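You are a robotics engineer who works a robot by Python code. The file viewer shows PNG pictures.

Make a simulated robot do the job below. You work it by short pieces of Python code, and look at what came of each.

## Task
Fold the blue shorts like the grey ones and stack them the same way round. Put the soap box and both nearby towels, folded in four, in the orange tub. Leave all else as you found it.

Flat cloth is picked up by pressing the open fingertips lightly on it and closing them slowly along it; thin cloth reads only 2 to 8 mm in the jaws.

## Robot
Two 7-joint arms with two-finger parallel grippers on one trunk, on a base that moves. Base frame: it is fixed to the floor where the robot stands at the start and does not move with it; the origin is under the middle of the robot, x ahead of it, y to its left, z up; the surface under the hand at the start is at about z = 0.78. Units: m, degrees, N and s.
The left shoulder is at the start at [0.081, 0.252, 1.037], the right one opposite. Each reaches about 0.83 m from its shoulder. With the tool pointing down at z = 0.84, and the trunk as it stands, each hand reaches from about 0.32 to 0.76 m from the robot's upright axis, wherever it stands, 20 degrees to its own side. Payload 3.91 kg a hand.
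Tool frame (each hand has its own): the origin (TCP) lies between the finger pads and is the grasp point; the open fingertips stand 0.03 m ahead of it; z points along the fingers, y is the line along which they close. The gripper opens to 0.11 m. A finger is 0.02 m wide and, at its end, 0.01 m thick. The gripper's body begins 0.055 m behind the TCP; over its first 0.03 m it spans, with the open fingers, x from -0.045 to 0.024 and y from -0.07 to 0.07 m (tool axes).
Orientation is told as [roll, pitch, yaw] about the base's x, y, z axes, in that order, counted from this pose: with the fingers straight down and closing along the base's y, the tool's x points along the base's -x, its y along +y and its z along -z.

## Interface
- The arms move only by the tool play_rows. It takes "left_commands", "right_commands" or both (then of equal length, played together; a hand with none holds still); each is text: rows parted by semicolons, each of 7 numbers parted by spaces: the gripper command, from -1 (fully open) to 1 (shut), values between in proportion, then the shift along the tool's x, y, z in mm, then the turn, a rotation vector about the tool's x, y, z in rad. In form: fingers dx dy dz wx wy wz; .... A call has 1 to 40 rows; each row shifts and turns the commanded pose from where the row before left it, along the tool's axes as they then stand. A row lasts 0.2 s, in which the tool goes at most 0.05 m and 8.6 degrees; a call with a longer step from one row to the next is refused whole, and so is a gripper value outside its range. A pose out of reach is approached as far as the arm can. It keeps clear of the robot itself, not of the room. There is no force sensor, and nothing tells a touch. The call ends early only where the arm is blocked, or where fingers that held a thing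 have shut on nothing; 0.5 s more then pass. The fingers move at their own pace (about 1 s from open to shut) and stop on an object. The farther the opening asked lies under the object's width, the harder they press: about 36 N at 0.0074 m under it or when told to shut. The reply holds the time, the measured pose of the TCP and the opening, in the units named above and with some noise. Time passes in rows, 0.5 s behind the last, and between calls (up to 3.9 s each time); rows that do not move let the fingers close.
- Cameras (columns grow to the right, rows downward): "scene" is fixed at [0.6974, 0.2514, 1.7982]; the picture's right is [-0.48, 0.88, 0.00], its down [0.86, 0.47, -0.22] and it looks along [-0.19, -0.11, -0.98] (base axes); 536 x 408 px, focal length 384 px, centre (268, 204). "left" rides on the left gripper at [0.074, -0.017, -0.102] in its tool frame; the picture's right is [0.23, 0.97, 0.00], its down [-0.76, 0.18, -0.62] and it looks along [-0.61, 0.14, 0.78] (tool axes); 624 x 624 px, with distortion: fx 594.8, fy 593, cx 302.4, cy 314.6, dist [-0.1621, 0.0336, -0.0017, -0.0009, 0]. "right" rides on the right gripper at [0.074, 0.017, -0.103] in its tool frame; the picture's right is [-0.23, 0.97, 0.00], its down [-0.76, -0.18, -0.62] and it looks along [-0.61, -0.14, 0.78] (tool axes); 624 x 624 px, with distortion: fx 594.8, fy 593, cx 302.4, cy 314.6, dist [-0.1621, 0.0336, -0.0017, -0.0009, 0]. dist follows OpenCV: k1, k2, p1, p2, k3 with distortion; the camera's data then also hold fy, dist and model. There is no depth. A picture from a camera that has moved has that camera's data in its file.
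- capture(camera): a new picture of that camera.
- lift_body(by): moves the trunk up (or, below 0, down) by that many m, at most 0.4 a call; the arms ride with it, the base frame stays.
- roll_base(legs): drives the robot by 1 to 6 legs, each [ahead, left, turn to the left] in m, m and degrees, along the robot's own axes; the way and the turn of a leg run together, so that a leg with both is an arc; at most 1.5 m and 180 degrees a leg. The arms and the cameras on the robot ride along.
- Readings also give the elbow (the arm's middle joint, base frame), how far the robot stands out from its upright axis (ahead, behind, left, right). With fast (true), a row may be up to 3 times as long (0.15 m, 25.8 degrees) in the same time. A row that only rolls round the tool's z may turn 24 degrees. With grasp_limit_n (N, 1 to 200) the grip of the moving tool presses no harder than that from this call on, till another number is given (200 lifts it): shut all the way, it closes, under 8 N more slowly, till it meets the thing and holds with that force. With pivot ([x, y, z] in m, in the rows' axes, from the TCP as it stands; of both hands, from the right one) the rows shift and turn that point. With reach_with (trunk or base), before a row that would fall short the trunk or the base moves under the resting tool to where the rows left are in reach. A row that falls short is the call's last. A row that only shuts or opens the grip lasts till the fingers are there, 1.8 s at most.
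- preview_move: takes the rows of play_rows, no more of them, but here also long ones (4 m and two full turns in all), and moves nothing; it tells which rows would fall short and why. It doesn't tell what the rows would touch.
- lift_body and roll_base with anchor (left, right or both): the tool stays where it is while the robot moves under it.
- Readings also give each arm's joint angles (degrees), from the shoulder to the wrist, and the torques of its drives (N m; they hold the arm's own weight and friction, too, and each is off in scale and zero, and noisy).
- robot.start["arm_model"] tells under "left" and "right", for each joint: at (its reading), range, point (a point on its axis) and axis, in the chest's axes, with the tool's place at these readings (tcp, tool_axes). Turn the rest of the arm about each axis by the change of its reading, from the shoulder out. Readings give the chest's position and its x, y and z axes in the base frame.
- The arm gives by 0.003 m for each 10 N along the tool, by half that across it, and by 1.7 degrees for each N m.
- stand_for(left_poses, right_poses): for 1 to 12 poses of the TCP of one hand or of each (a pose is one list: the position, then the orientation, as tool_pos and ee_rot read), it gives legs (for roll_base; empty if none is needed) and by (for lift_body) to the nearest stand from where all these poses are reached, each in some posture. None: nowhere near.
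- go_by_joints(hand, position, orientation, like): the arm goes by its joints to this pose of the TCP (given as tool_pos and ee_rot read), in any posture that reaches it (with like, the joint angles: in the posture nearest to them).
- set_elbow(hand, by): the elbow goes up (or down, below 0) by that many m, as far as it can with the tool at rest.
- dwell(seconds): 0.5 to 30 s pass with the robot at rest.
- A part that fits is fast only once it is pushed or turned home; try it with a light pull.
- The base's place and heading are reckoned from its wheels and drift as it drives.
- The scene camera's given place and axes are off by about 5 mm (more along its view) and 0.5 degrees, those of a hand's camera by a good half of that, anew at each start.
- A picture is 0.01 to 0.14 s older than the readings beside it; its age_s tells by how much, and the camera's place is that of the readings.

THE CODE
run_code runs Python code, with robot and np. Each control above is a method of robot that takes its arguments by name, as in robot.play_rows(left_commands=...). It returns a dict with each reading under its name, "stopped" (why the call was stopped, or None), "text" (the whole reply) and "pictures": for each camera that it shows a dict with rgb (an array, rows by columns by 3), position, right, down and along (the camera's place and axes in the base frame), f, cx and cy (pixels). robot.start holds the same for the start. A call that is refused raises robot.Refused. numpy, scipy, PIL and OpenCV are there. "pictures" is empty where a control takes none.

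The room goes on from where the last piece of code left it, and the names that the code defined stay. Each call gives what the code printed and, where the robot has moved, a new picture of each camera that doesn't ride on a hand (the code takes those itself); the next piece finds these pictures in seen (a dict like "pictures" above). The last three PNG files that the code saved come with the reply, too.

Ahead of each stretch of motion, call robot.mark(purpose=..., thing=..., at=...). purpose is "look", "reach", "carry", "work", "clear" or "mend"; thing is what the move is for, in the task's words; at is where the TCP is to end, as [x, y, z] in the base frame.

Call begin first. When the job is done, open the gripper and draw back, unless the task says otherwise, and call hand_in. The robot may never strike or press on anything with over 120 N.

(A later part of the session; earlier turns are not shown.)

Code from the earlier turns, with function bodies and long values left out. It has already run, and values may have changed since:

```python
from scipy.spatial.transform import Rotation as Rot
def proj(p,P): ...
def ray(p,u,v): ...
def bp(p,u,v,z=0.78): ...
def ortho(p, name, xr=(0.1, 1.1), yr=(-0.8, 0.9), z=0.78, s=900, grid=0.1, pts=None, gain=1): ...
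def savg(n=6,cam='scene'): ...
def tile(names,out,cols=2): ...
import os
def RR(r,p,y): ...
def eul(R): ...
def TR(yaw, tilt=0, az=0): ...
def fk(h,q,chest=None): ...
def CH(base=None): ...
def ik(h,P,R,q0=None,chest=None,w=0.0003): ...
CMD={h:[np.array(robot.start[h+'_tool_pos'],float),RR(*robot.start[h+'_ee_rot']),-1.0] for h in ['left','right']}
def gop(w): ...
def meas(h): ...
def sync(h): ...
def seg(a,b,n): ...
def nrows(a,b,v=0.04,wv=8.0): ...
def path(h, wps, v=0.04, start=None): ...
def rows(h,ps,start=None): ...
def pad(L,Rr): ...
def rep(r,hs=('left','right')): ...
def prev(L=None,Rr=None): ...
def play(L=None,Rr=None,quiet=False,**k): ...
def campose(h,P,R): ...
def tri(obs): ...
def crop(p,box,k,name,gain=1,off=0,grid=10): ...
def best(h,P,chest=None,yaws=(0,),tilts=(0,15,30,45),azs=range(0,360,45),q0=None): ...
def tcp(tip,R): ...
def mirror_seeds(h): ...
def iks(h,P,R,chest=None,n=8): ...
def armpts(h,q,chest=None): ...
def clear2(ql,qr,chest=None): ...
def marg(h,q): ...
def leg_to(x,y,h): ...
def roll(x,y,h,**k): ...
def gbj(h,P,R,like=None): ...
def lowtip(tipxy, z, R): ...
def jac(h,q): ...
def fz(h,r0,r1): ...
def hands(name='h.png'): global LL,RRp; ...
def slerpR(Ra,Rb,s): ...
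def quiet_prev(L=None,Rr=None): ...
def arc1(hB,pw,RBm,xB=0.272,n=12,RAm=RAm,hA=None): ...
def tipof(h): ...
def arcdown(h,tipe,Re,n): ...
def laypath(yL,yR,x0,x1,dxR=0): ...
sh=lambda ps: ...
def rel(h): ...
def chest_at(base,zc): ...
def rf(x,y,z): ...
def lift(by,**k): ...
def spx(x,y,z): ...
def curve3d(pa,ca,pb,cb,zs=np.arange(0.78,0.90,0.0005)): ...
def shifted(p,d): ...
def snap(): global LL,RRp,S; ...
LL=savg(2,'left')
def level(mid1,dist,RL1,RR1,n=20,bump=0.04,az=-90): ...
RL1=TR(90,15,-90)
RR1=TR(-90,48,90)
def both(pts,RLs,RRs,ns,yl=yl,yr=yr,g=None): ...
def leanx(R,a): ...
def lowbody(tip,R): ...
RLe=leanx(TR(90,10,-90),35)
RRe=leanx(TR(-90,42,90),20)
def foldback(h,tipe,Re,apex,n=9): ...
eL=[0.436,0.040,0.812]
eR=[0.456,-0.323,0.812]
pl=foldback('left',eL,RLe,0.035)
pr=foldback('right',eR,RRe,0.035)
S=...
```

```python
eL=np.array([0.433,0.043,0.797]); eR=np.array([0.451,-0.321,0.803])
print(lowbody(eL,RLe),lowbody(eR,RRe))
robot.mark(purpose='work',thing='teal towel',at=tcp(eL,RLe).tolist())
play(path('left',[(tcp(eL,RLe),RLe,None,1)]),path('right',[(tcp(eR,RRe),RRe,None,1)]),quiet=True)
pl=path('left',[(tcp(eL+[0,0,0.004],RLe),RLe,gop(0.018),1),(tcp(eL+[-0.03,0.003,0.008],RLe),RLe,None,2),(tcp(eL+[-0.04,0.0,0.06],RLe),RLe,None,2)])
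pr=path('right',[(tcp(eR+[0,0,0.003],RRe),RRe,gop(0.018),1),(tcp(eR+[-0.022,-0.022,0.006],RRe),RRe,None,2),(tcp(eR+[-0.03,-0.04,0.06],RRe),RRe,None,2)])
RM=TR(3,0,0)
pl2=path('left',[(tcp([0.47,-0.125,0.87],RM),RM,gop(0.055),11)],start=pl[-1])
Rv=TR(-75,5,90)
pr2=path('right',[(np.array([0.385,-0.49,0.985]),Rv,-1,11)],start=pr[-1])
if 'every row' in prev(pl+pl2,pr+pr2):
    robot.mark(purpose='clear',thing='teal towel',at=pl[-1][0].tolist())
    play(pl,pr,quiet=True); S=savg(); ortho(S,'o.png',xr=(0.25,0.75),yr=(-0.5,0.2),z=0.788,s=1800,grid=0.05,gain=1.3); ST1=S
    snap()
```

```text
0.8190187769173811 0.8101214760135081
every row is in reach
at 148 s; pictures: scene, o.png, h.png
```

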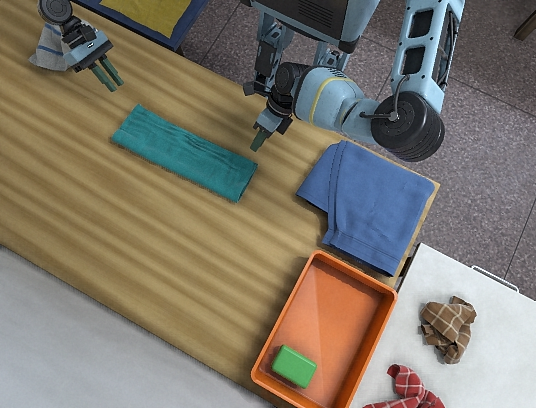

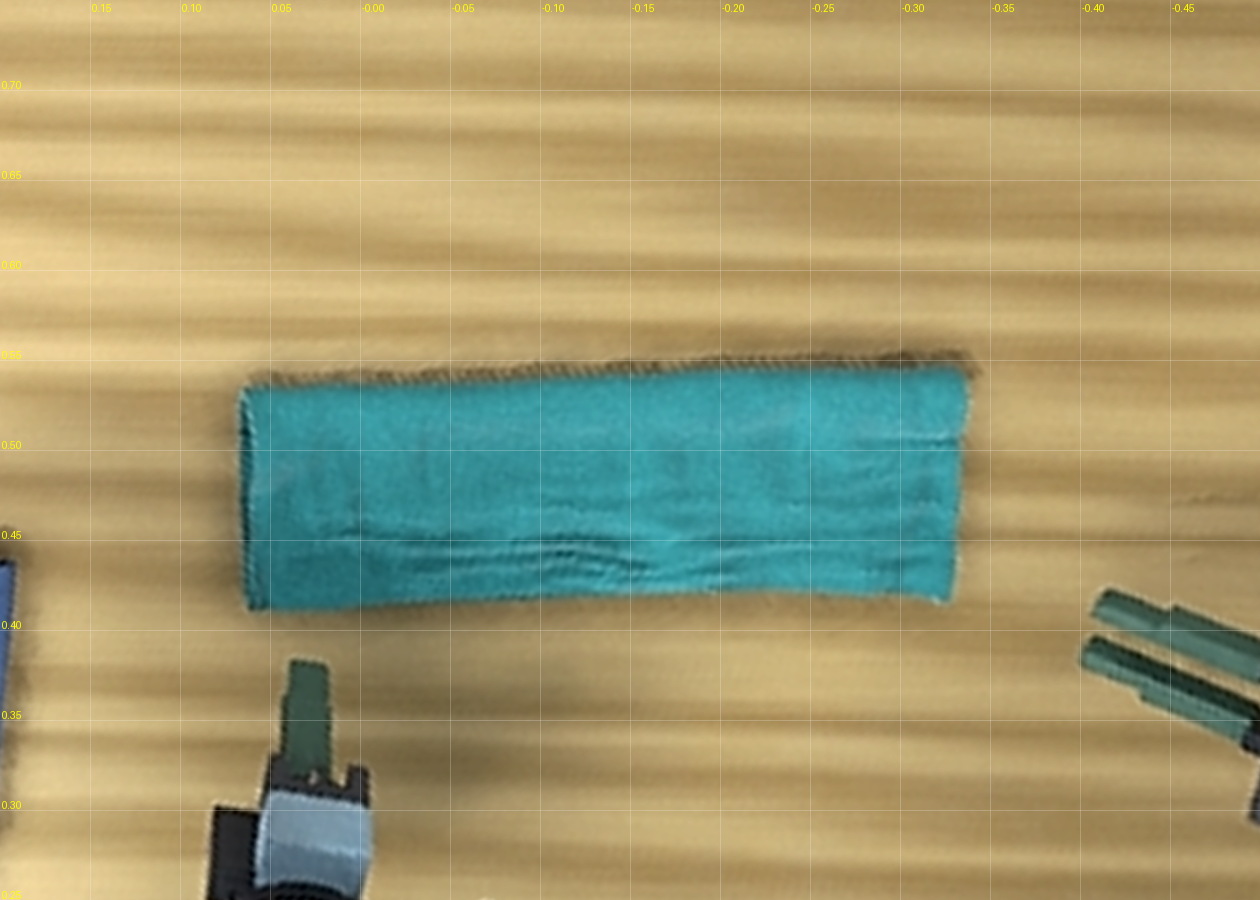

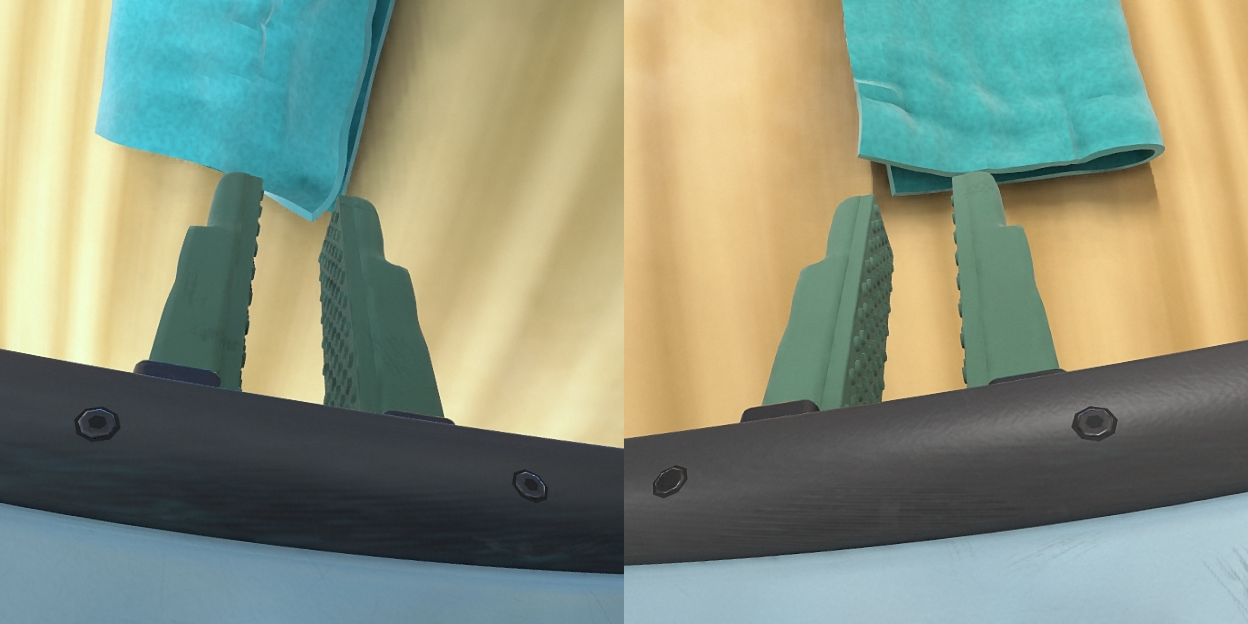

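```python
RM=TR(1.5,0,0); M=[0.481,-0.134]
pl=path('left',[(lowtip([0.475,-0.12],0.85,RM),RM,gop(0.056),10),(lowtip(M,0.80,RM),RM,None,2),(lowtip(M,0.784,RM),RM,None,2)])
Rv=TR(-75,5,90)
pr=path('right',[(np.array([0.385,-0.49,0.985]),Rv,-1,14)])
if 'every row' in prev(pl,pr):
    robot.mark(purpose='reach',thing='teal towel',at=pl[-1][0].tolist())
    play(pl,pr); hands(); RS2=RRp
```

```text
left hand would fall short: row 15 (row 15: the arm would meet the robot's body; short by 0.005 m and 0.0 degrees; the last pose is in reach with the trunk moved by -0.05 m; with reach_with the robot looks for a place from which the rows are in reach)
at 148 s; pictures: scene
```

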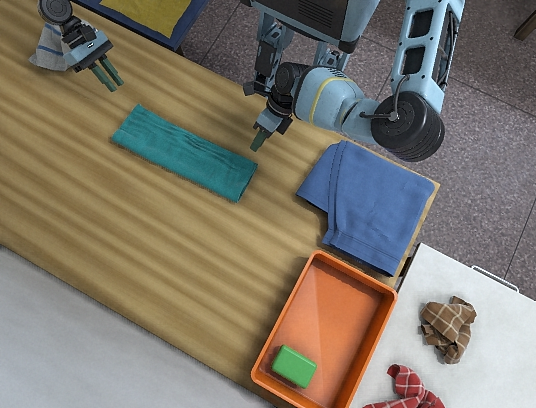

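```python
for t,az in [(8,0),(14,0),(8,180),(3,-90),(8,-20),(10,-15)]:
    RM=TR(1.5,t,az)
    pl=path('left',[(lowtip([0.475,-0.12],0.85,RM),RM,gop(0.056),10),(lowtip(M,0.80,RM),RM,None,2),(lowtip(M,0.78,RM),RM,None,2)])
    print(t,az,quiet_prev(pl)[:120],ik('left',pl[-1][0],RM,q0=[95,0,-90,80,-100,75,-100])[0].round())
```

```text
8 0 every row is in reach [  78.  -14. -105.   49. -111.   67. -106.]
14 0 every row is in reach [  79.  -13. -108.   56. -117.   65.  -98.]
8 180 left hand would fall short: row 12, 13, 14, 15 (row 12: the arm would meet the robot's body; short by 0.009 m and 0.0 de [  74.  -20.  -90.   29. -105.   75. -128.]
3 -90 every row is in reach [  76.  -16.  -99.   40. -103.   68. -118.]
8 -20 every row is in reach [  78.  -12. -104.   52. -110.   65. -106.]
10 -15 every row is in reach [  78.  -12. -105.   54. -113.   64. -103.]
at 148 s; pictures: scene
```

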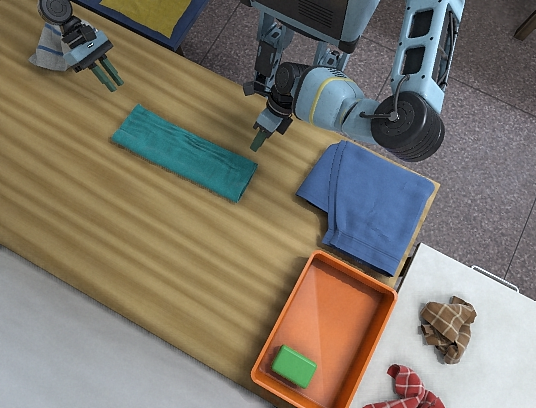

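```python
RM=TR(1.5,7,1.5); M=[0.482,-0.134]
pl=path('left',[(lowtip([0.475,-0.12],0.85,RM),RM,gop(0.056),10),(lowtip(M,0.80,RM),RM,None,2),(lowtip(M,0.784,RM),RM,None,2)])
if 'every row' in prev(pl,pr):
    robot.mark(purpose='reach',thing='teal towel',at=pl[-1][0].tolist())
    play(pl,pr); hands(); RS2=RRp
```

```text
every row is in reach
t 151.6 stopped None base [0.0163, -0.019, -0.4] chest [0.0139, -0.0187, 1.2491]
  left [0.4777, -0.1347, 0.8173] [0.0, -7.3, 1.4] open 0.0557 err mm [-0.6 -0.6  2.3] 
     q [85.7, -17.2, -119.3, 49.0, -93.3, 59.7, -105.5] tau [13.18, -3.3, 4.49, -2.36, -0.13, -0.1, -0.1] elb [0.329, 0.1081, 1.148]
  right [0.3848, -0.4903, 0.9853] [1.4, 4.8, -74.8] open 0.1094 err mm [-0.2 -0.3  0.3] 
     q [75.0, 83.6, -73.9, 106.9, 89.0, -79.2, 97.2] tau [8.1, 5.96, 9.59, -0.62, 0.06, 0.03, -0.01] elb [0.0939, -0.5991, 1.2241]
at 152 s; pictures: scene, h.png
```

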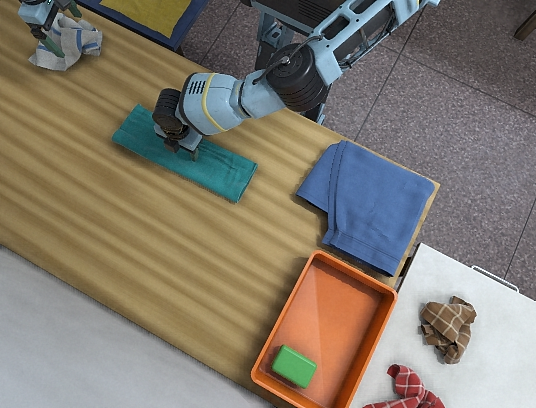

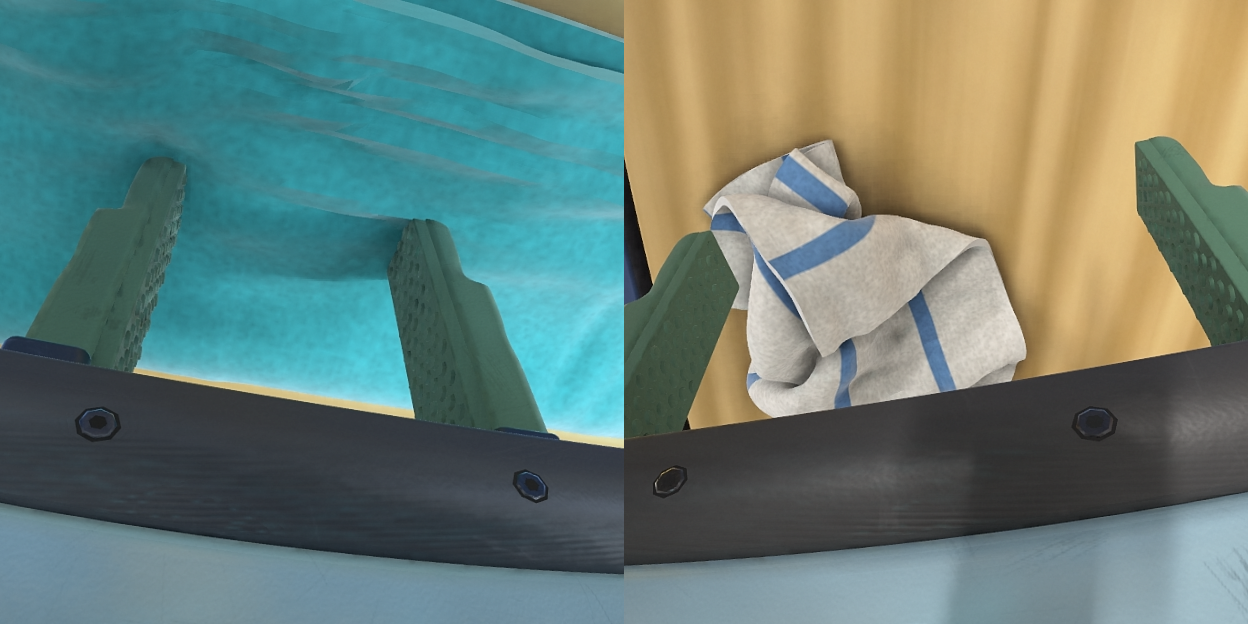

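```python
robot.mark(purpose='work',thing='teal towel',at=lowtip(M,0.783,RM).tolist())
play(path('left',[(lowtip(M,0.783,RM),RM,gop(0.046),1),(None,None,1.0,4)]))
snap(); S=savg(); ortho(S,'o.png',xr=(0.25,0.75),yr=(-0.5,0.2),z=0.788,s=1800,grid=0.05,gain=1.3)
```

```text
t 154.1 stopped None base [0.0164, -0.019, -0.4] chest [0.0139, -0.0187, 1.2491]
  left [0.4781, -0.1346, 0.8169] [-0.4, -7.3, 1.5] open 0.0077 err mm [-0.2 -0.5  2.9] 
     q [85.6, -17.0, -119.2, 49.2, -93.4, 59.4, -105.5] tau [12.73, -2.92, 4.32, -1.38, 0.04, 0.04, -0.12] elb [0.33, 0.1092, 1.1482]
at 154 s; pictures: scene, h.png, o.png
```

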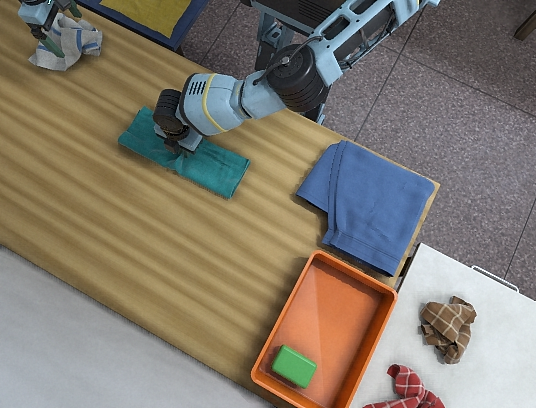

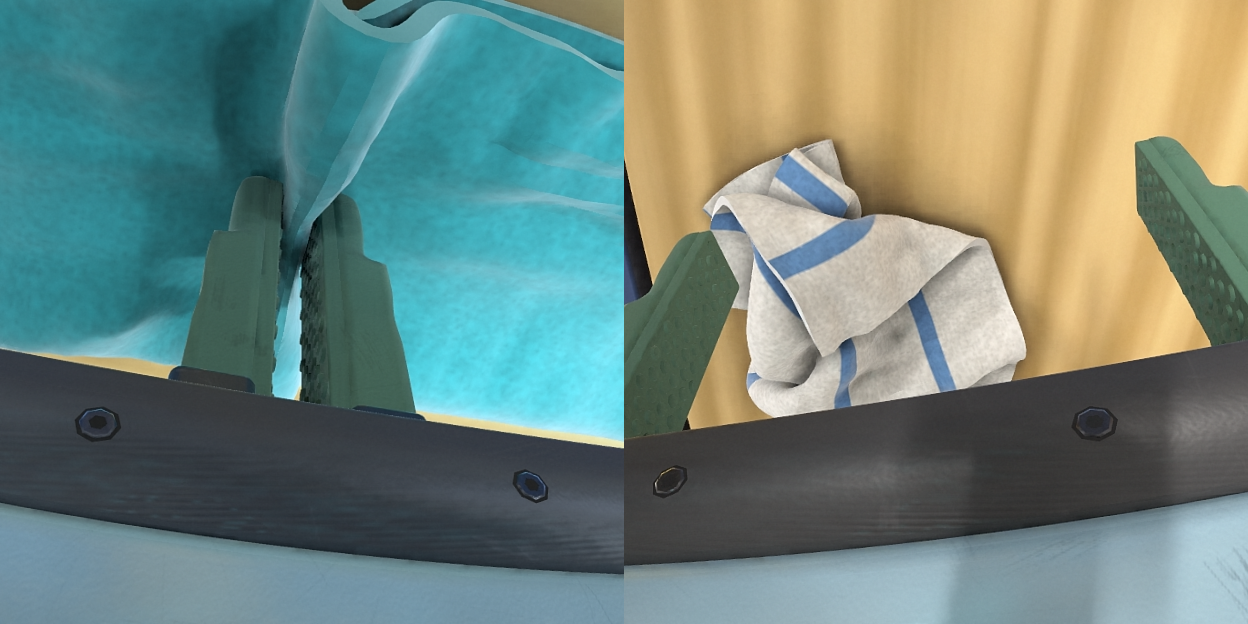

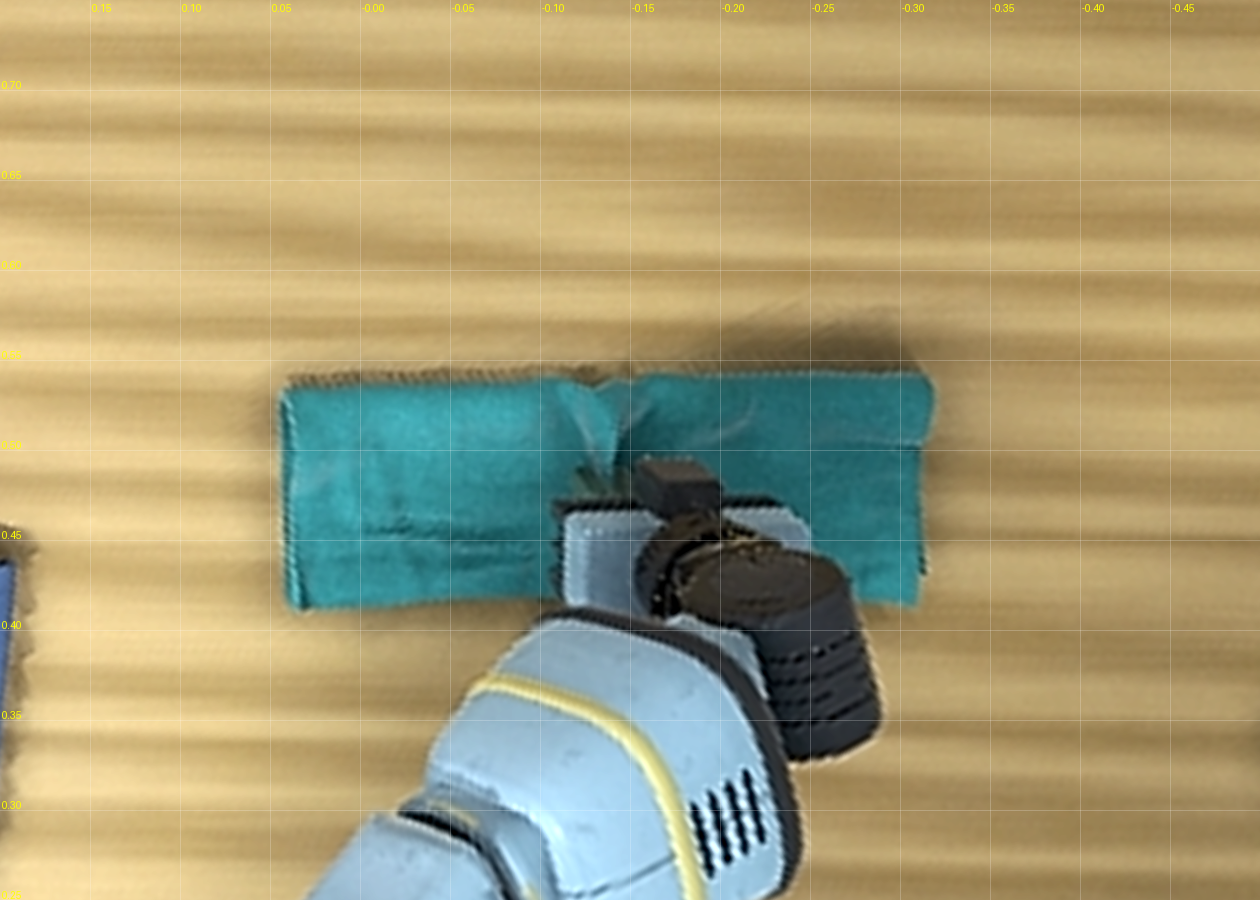

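```python
RT=TR(90,7,90)
pl=path('left',[(tcp([0.485,-0.13,0.97],RM),RM,None,6),(tcp([0.52,-0.05,1.05],TR(25,7,25)),TR(25,7,25),None,4),(tcp([0.60,0.16,1.075],leanx(RT,15)),leanx(RT,15),None,9)])
rest=path('left',[(tcp([0.72,0.417,1.07],leanx(RT,38)),leanx(RT,38),None,8),(tcp([0.785,0.417,1.0],leanx(RT,48)),leanx(RT,48),None,4),(tcp([0.69,0.417,0.895],leanx(RT,30)),leanx(RT,30),None,5),(tcp([0.605,0.417,0.805],leanx(RT,12)),leanx(RT,12),None,4)],start=pl[-1])
print(quiet_prev(pl+rest))
if 'every row' in prev(pl):
    robot.mark(purpose='carry',thing='teal towel',at=rest[-1][0].tolist())
    play(pl); snap(); crop(S,(150,120,330,300),5,'z1.png',gain=1.3)
```

```text
every row is in reach
every row is in reach
t 158.3 stopped None base [0.0163, -0.0189, -0.4] chest [0.0141, -0.0184, 1.2493]
  left [0.5911, 0.1577, 1.1039] [-15.1, -6.7, 92.1] open 0.0074 err mm [-1.2  1.4  0.1] 
     q [121.2, 25.9, -114.2, 83.1, -86.6, 74.7, -33.4] tau [17.95, -0.5, 7.85, -4.43, -0.25, 0.16, 0.01] elb [0.3319, 0.353, 1.341]
at 159 s; pictures: scene, h.png, z1.png
```

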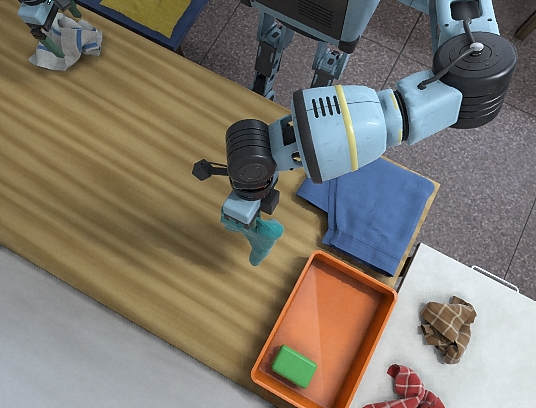

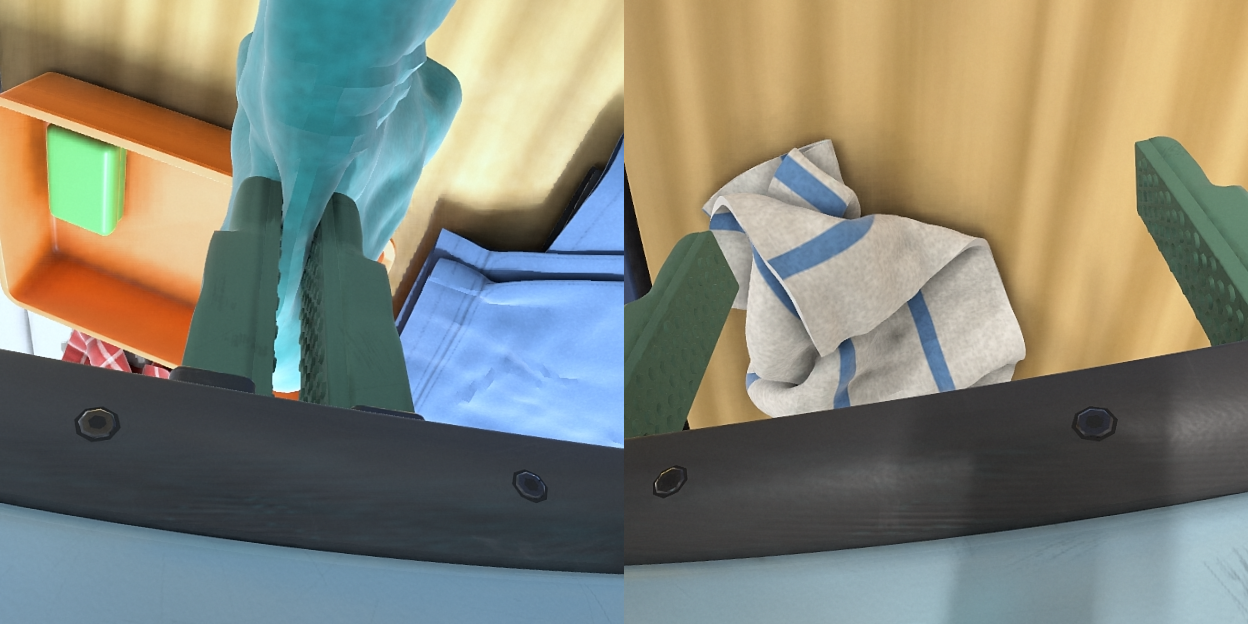

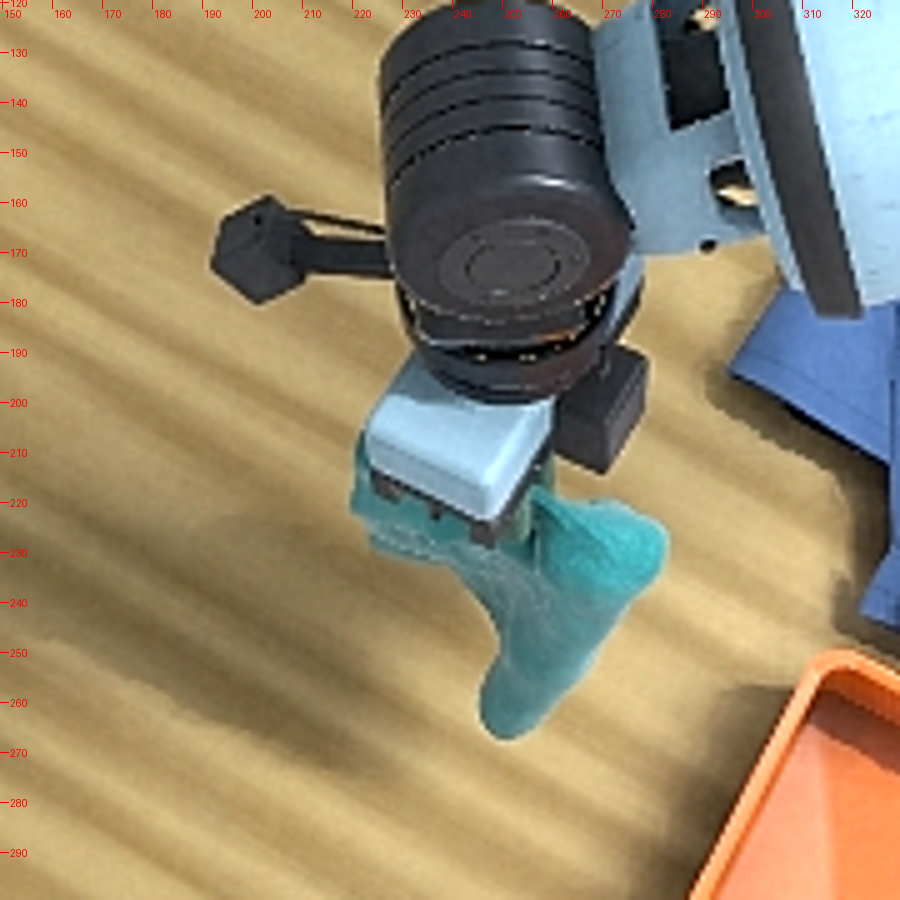

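```python
snap(); S=savg(3); crop(S,(200,190,300,290),10,'z1.png',gain=1.5)
ortho(S,'o.png',xr=(0.5,0.75),yr=(0.03,0.28),z=0.90,s=3200,grid=0.05,gain=1.5)
```

```text
at 163 s; pictures: h.png, z1.png, o.png
```

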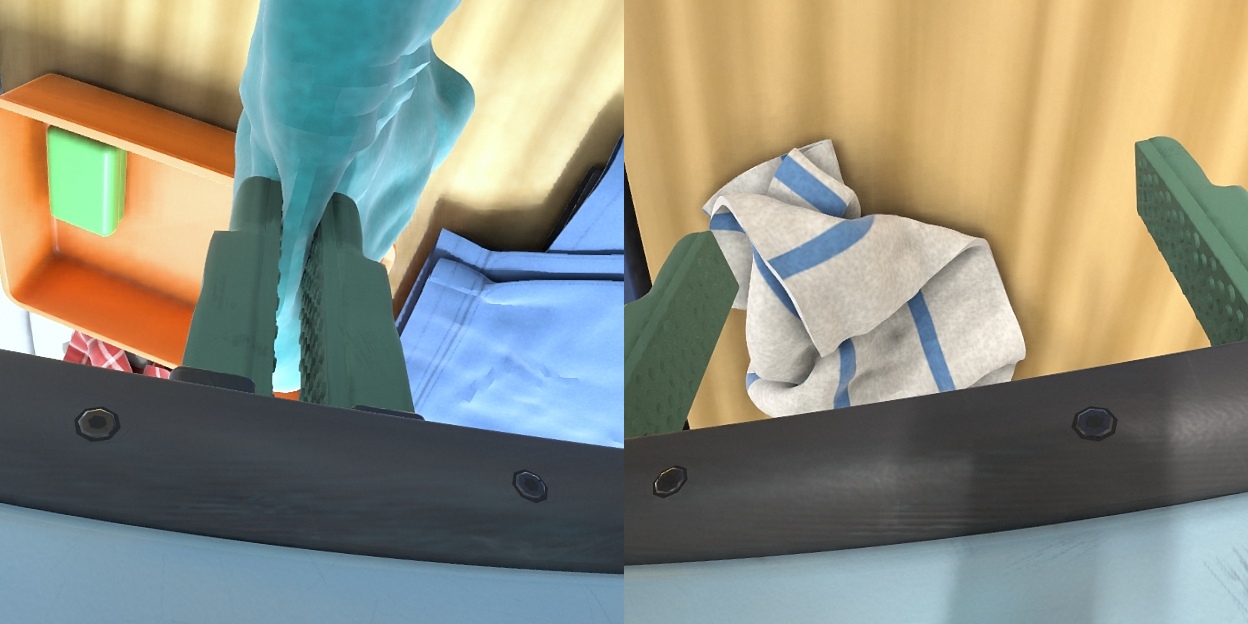

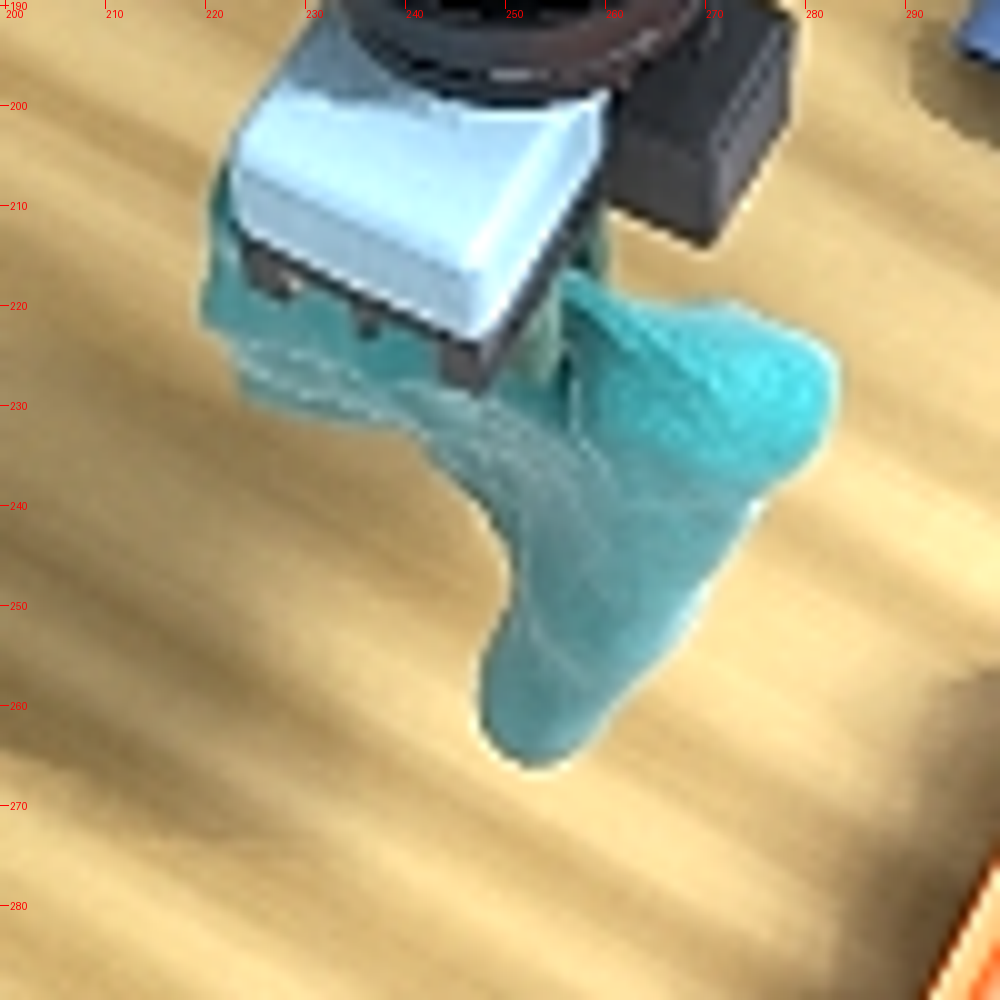

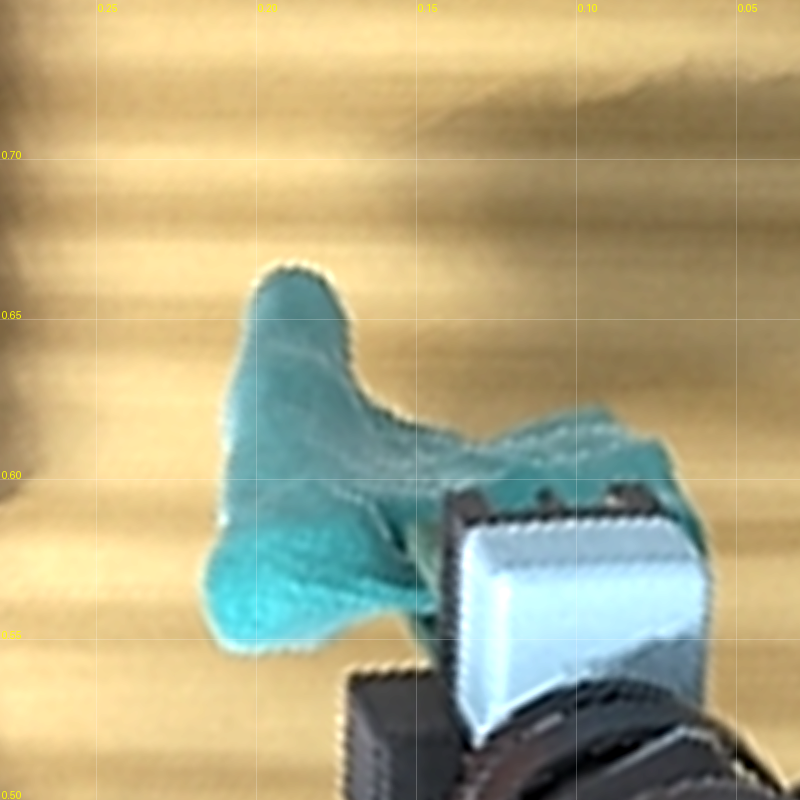

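```python
yT=0.414
def tubpath(zf):
    return path('left',[(tcp([0.69,yT-0.03,1.08],leanx(RT,35)),leanx(RT,35),None,6),(tcp([0.765,yT,1.04],leanx(RT,46)),leanx(RT,46),None,3),(tcp([0.795,yT,0.985+zf],leanx(RT,50)),leanx(RT,50),None,2),(tcp([0.77,yT,0.955+zf],leanx(RT,47)),leanx(RT,47),None,1),(tcp([0.69,yT,0.89+zf],leanx(RT,32)),leanx(RT,32),None,4),(tcp([0.612,yT,0.825+zf],leanx(RT,14)),leanx(RT,14),None,4)])
pl=tubpath(0)
if 'every row' in prev(pl):
    robot.mark(purpose='carry',thing='teal towel',at=pl[-1][0].tolist())
    play(pl[:16]); restL=pl[16:]
    snap(); S=savg(3); ortho(S,'o.png',xr=(0.5,0.93),yr=(0.25,0.6),z=0.79,s=2200,grid=0.05,gain=1.3)
```

```text
every row is in reach
t 166.4 stopped None base [0.0163, -0.019, -0.4] chest [0.0146, -0.0188, 1.2488]
  left [0.6735, 0.4102, 0.9157] [-32.2, -6.0, 94.1] open 0.007 err mm [-0.7 -0.1  0.4] 
     q [98.4, 41.1, -120.5, 59.8, -101.4, 34.9, -53.5] tau [17.8, -0.25, 6.16, -3.39, -0.15, -0.07, -0.1] elb [0.3031, 0.4311, 1.2159]
at 167 s; pictures: scene, h.png, o.png
```

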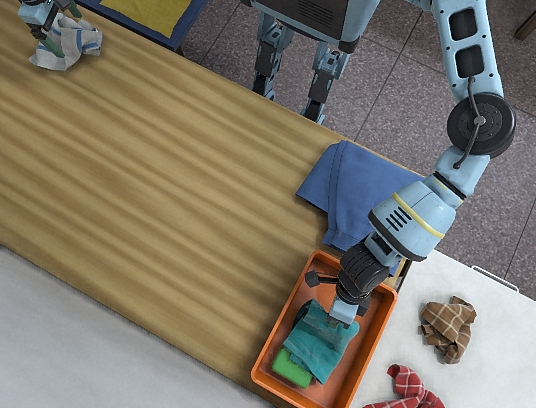

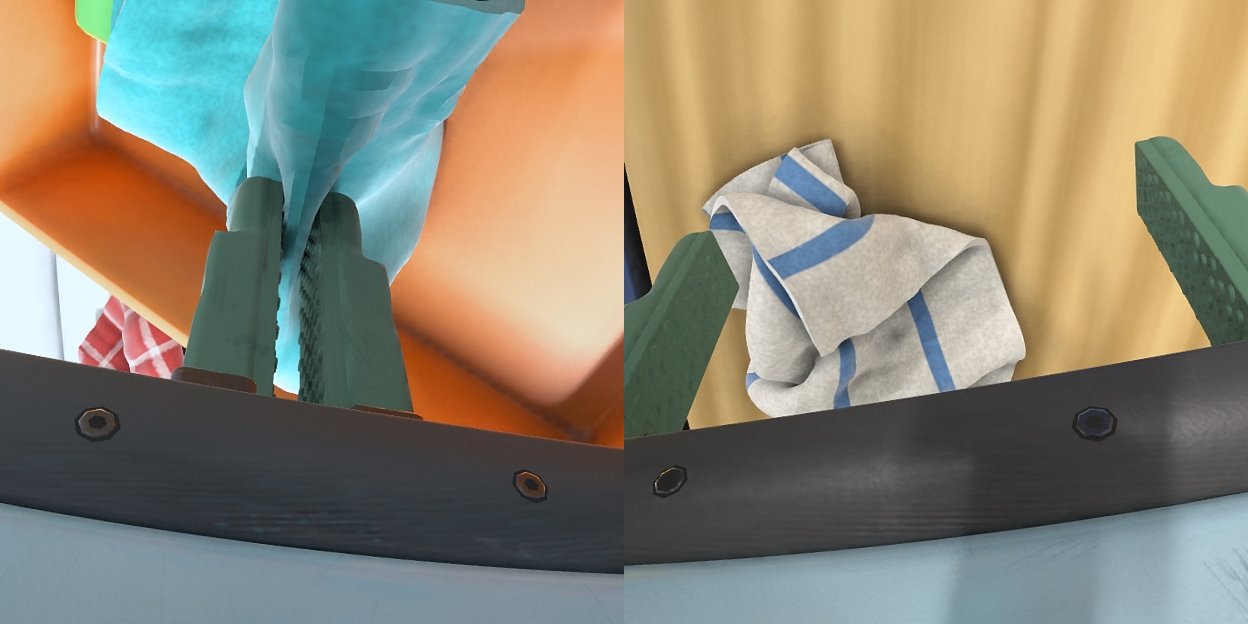

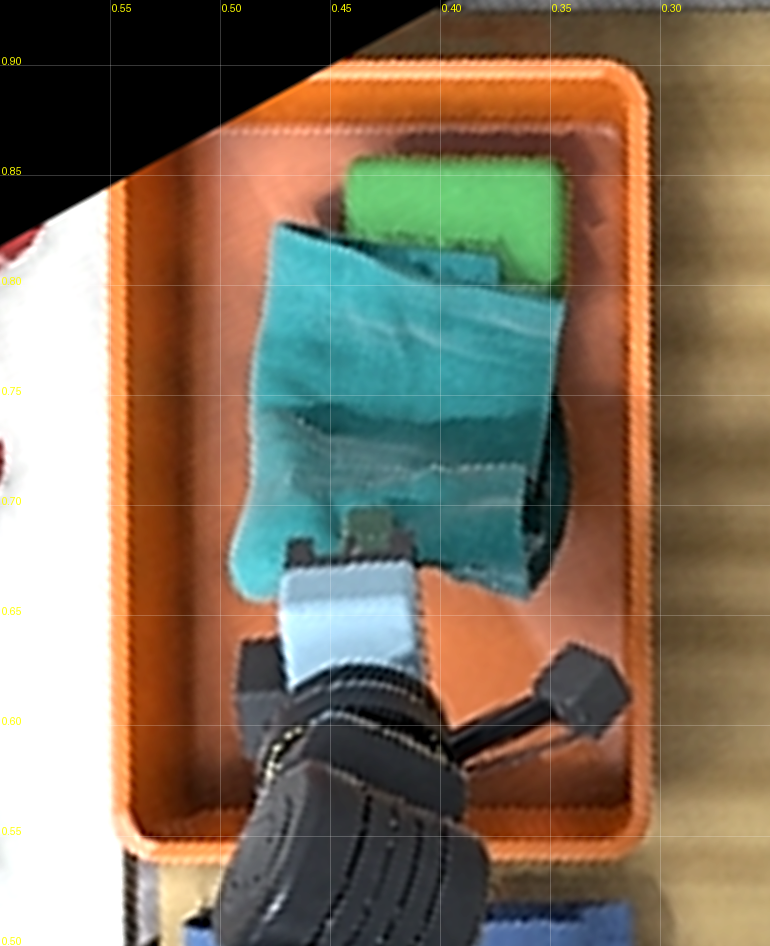

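```python
Re=leanx(RT,10)
pl=path('left',[(tcp([0.615,yT,0.835],leanx(RT,14)),leanx(RT,14),None,4),(tcp([0.600,yT,0.808],Re),Re,None,2)])
if 'every row' in prev(pl):
    robot.mark(purpose='carry',thing='teal towel',at=pl[-1][0].tolist())
    play(pl)
    snap(); S=savg(3); ortho(S,'o.png',xr=(0.5,0.93),yr=(0.25,0.6),z=0.79,s=2200,grid=0.05,gain=1.3)
```

```text
every row is in reach
t 168.5 stopped None base [0.0163, -0.019, -0.4] chest [0.0144, -0.0188, 1.2488]
  left [0.5941, 0.4101, 0.8376] [-10.1, -7.0, 91.1] open 0.007 err mm [-0.7 -0.2  0.3] 
     q [91.9, 39.9, -119.3, 57.0, -88.0, 49.4, -67.2] tau [16.33, 1.41, 5.35, -3.6, -0.08, 0.2, -0.05] elb [0.302, 0.4259, 1.186]
at 168 s; pictures: scene, h.png, o.png
```

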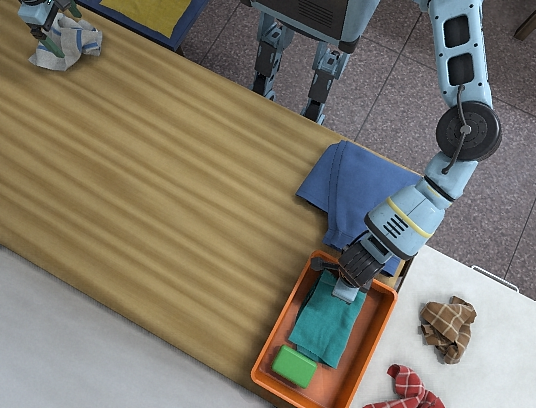

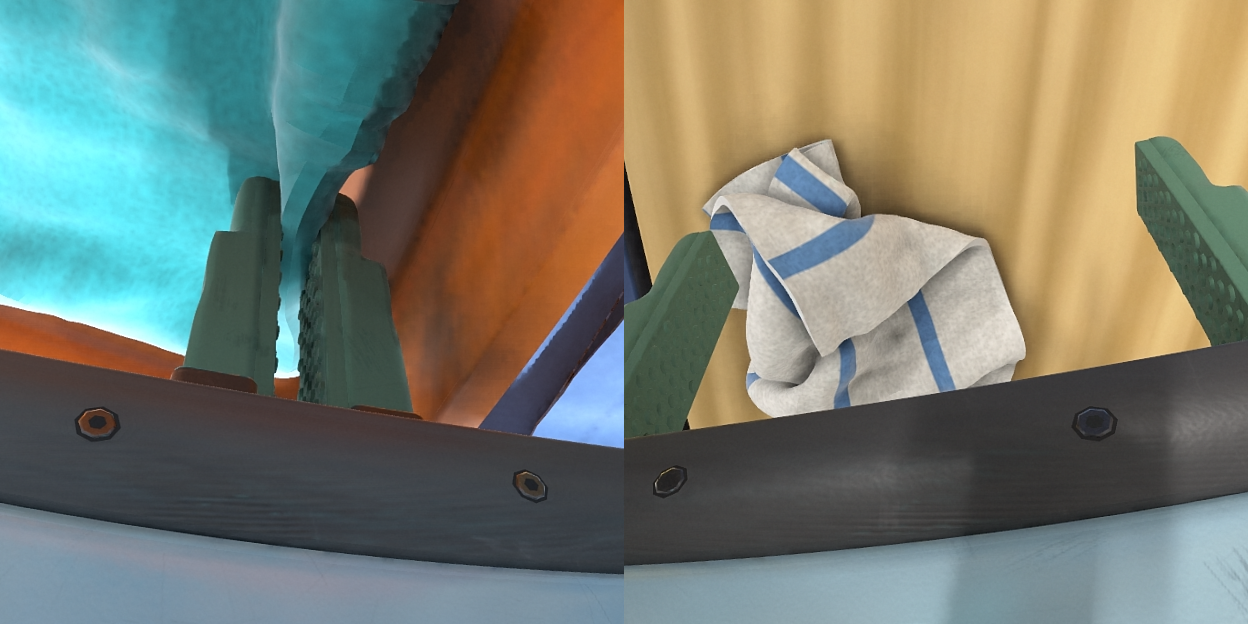

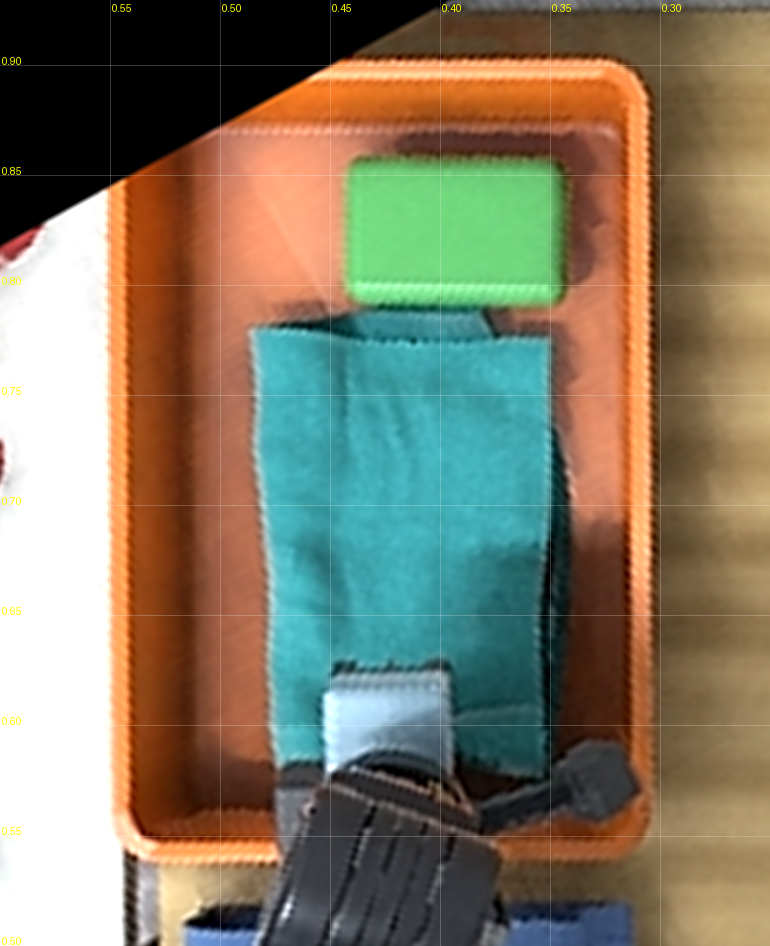

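```python
S=savg(12)
g=S['rgb'].astype(float)
Sg=dict(S); Sg['rgb']=(255*(g/255)**0.6).astype(np.uint8)
crop(Sg,(278,290,348,375),14,'z1.png',gain=1.5,off=50,grid=5)
```

```text
at 168 s; pictures: z1.png
```

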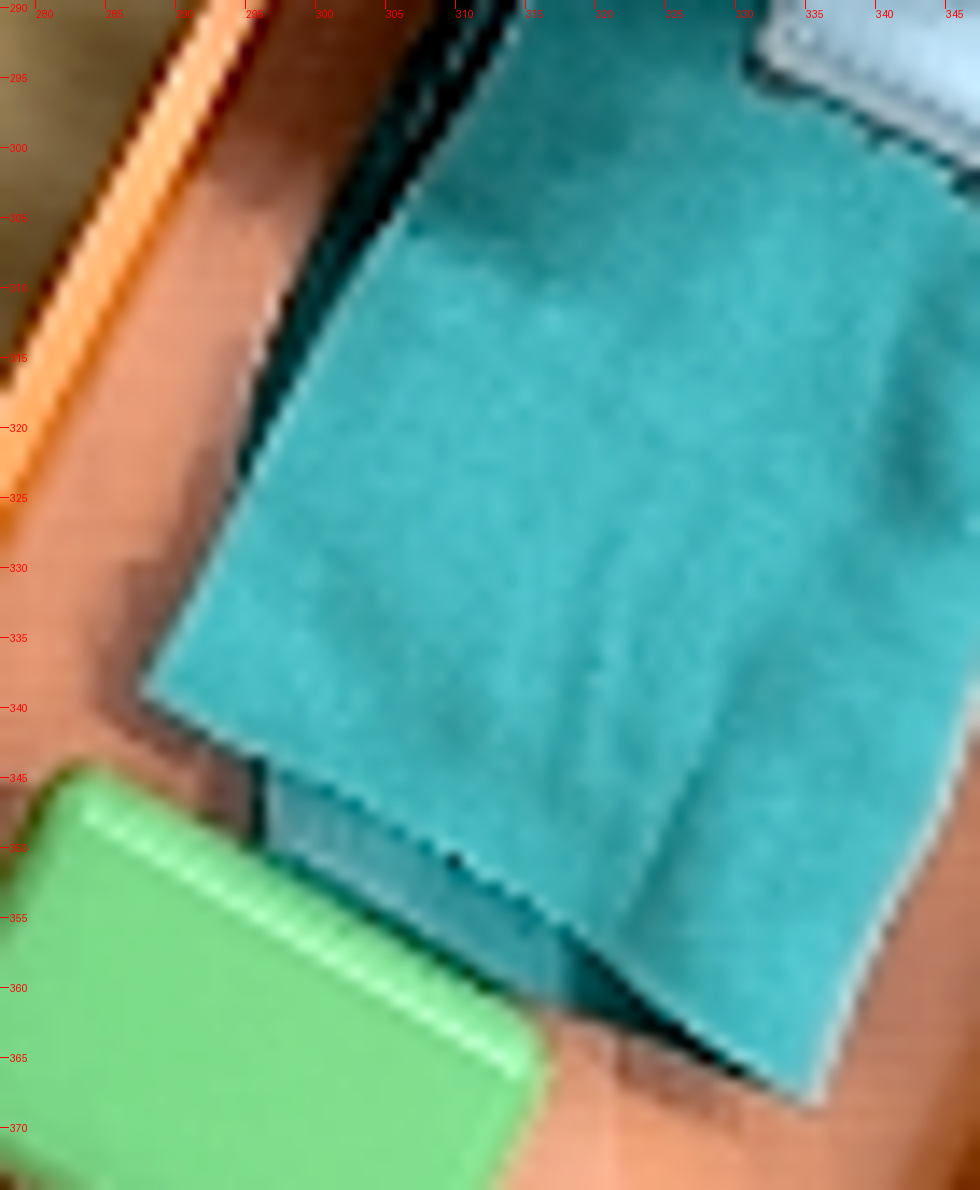

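```python
t=tipof('left')
Rv=TR(90,12,-90); Pv=np.array([0.70,0.33,0.97])
print(proj(campose('left',Pv,Rv),np.array([[0.78,0.35,0.79],[0.58,0.35,0.79],[0.78,0.48,0.79]])).round(),campose('left',Pv,Rv)['position'])
pl=path('left',[(tcp(t+[0.001,0,0],Re),Re,gop(0.022),1),(tcp(t+[-0.002,0,0.035],Re),Re,None,2),(tcp(t+[0.0,0,0.09],Re),Re,None,2),(Pv,Rv,-1,5)])
if 'every row' in prev(pl):
    robot.mark(purpose='clear',thing='teal towel',at=Pv.tolist())
    play(pl)
    hands(); S=savg(4); ortho(S,'o.png',xr=(0.5,0.93),yr=(0.25,0.6),z=0.79,s=2200,grid=0.05,gain=1.3)
    crop(LL,(0,0,624,420),2,'z1.png',grid=0)
```

```text
[[117. 149.]
 [494. 230.]
 [ 97. 369.]] [0.717      0.27882407 1.08515652]
left hand would fall short: row 9, 10 (row 9: the arm is stretched; short by 0.018 m and 3.0 degrees; the last pose is in reach with the trunk moved by -0.1 m; with reach_with the robot looks for a place from which the rows are in reach)
at 168 s; pictures: scene
```

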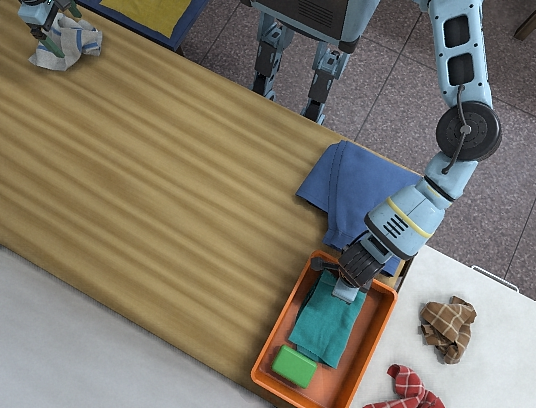

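```python
Rv=leanx(TR(90,3,-90),14); Pv=np.array([0.685,0.305,0.94])
print(proj(campose('left',Pv,Rv),np.array([[0.78,0.35,0.79],[0.58,0.35,0.79],[0.78,0.48,0.79]])).round(),campose('left',Pv,Rv)['position'])
pl=path('left',[(tcp(t+[0.001,0,0],Re),Re,gop(0.022),1),(tcp(t+[-0.002,0,0.035],Re),Re,None,2),(tcp(t+[0.0,0,0.09],Re),Re,None,2),(Pv,Rv,-1,5)])
if 'every row' in prev(pl):
    robot.mark(purpose='clear',thing='teal towel',at=Pv.tolist())
    play(pl)
    hands(); S=savg(4); ortho(S,'o.png',xr=(0.5,0.93),yr=(0.25,0.6),z=0.79,s=2200,grid=0.05,gain=1.3)
    crop(LL,(0,0,624,420),2,'z1.png',grid=0)
```

```text
[[163. 157.]
 [562. 287.]
 [142. 359.]] [0.67591588 0.23643968 1.04670502]
every row is in reach
t 171.0 stopped None base [0.0163, -0.0189, -0.4] chest [0.0143, -0.0185, 1.2489]
  left [0.6838, 0.305, 0.9402] [-14.0, 3.2, 89.5] open 0.1101 err mm [-1.2  0.   0.2] 
     q [96.3, 26.5, -109.1, 41.0, -76.6, 58.4, -76.7] tau [20.39, 0.45, 5.2, -2.34, -0.15, -0.21, 0.0] elb [0.3441, 0.3549, 1.2088]
at 171 s; pictures: scene, h.png, o.png, z1.png
```

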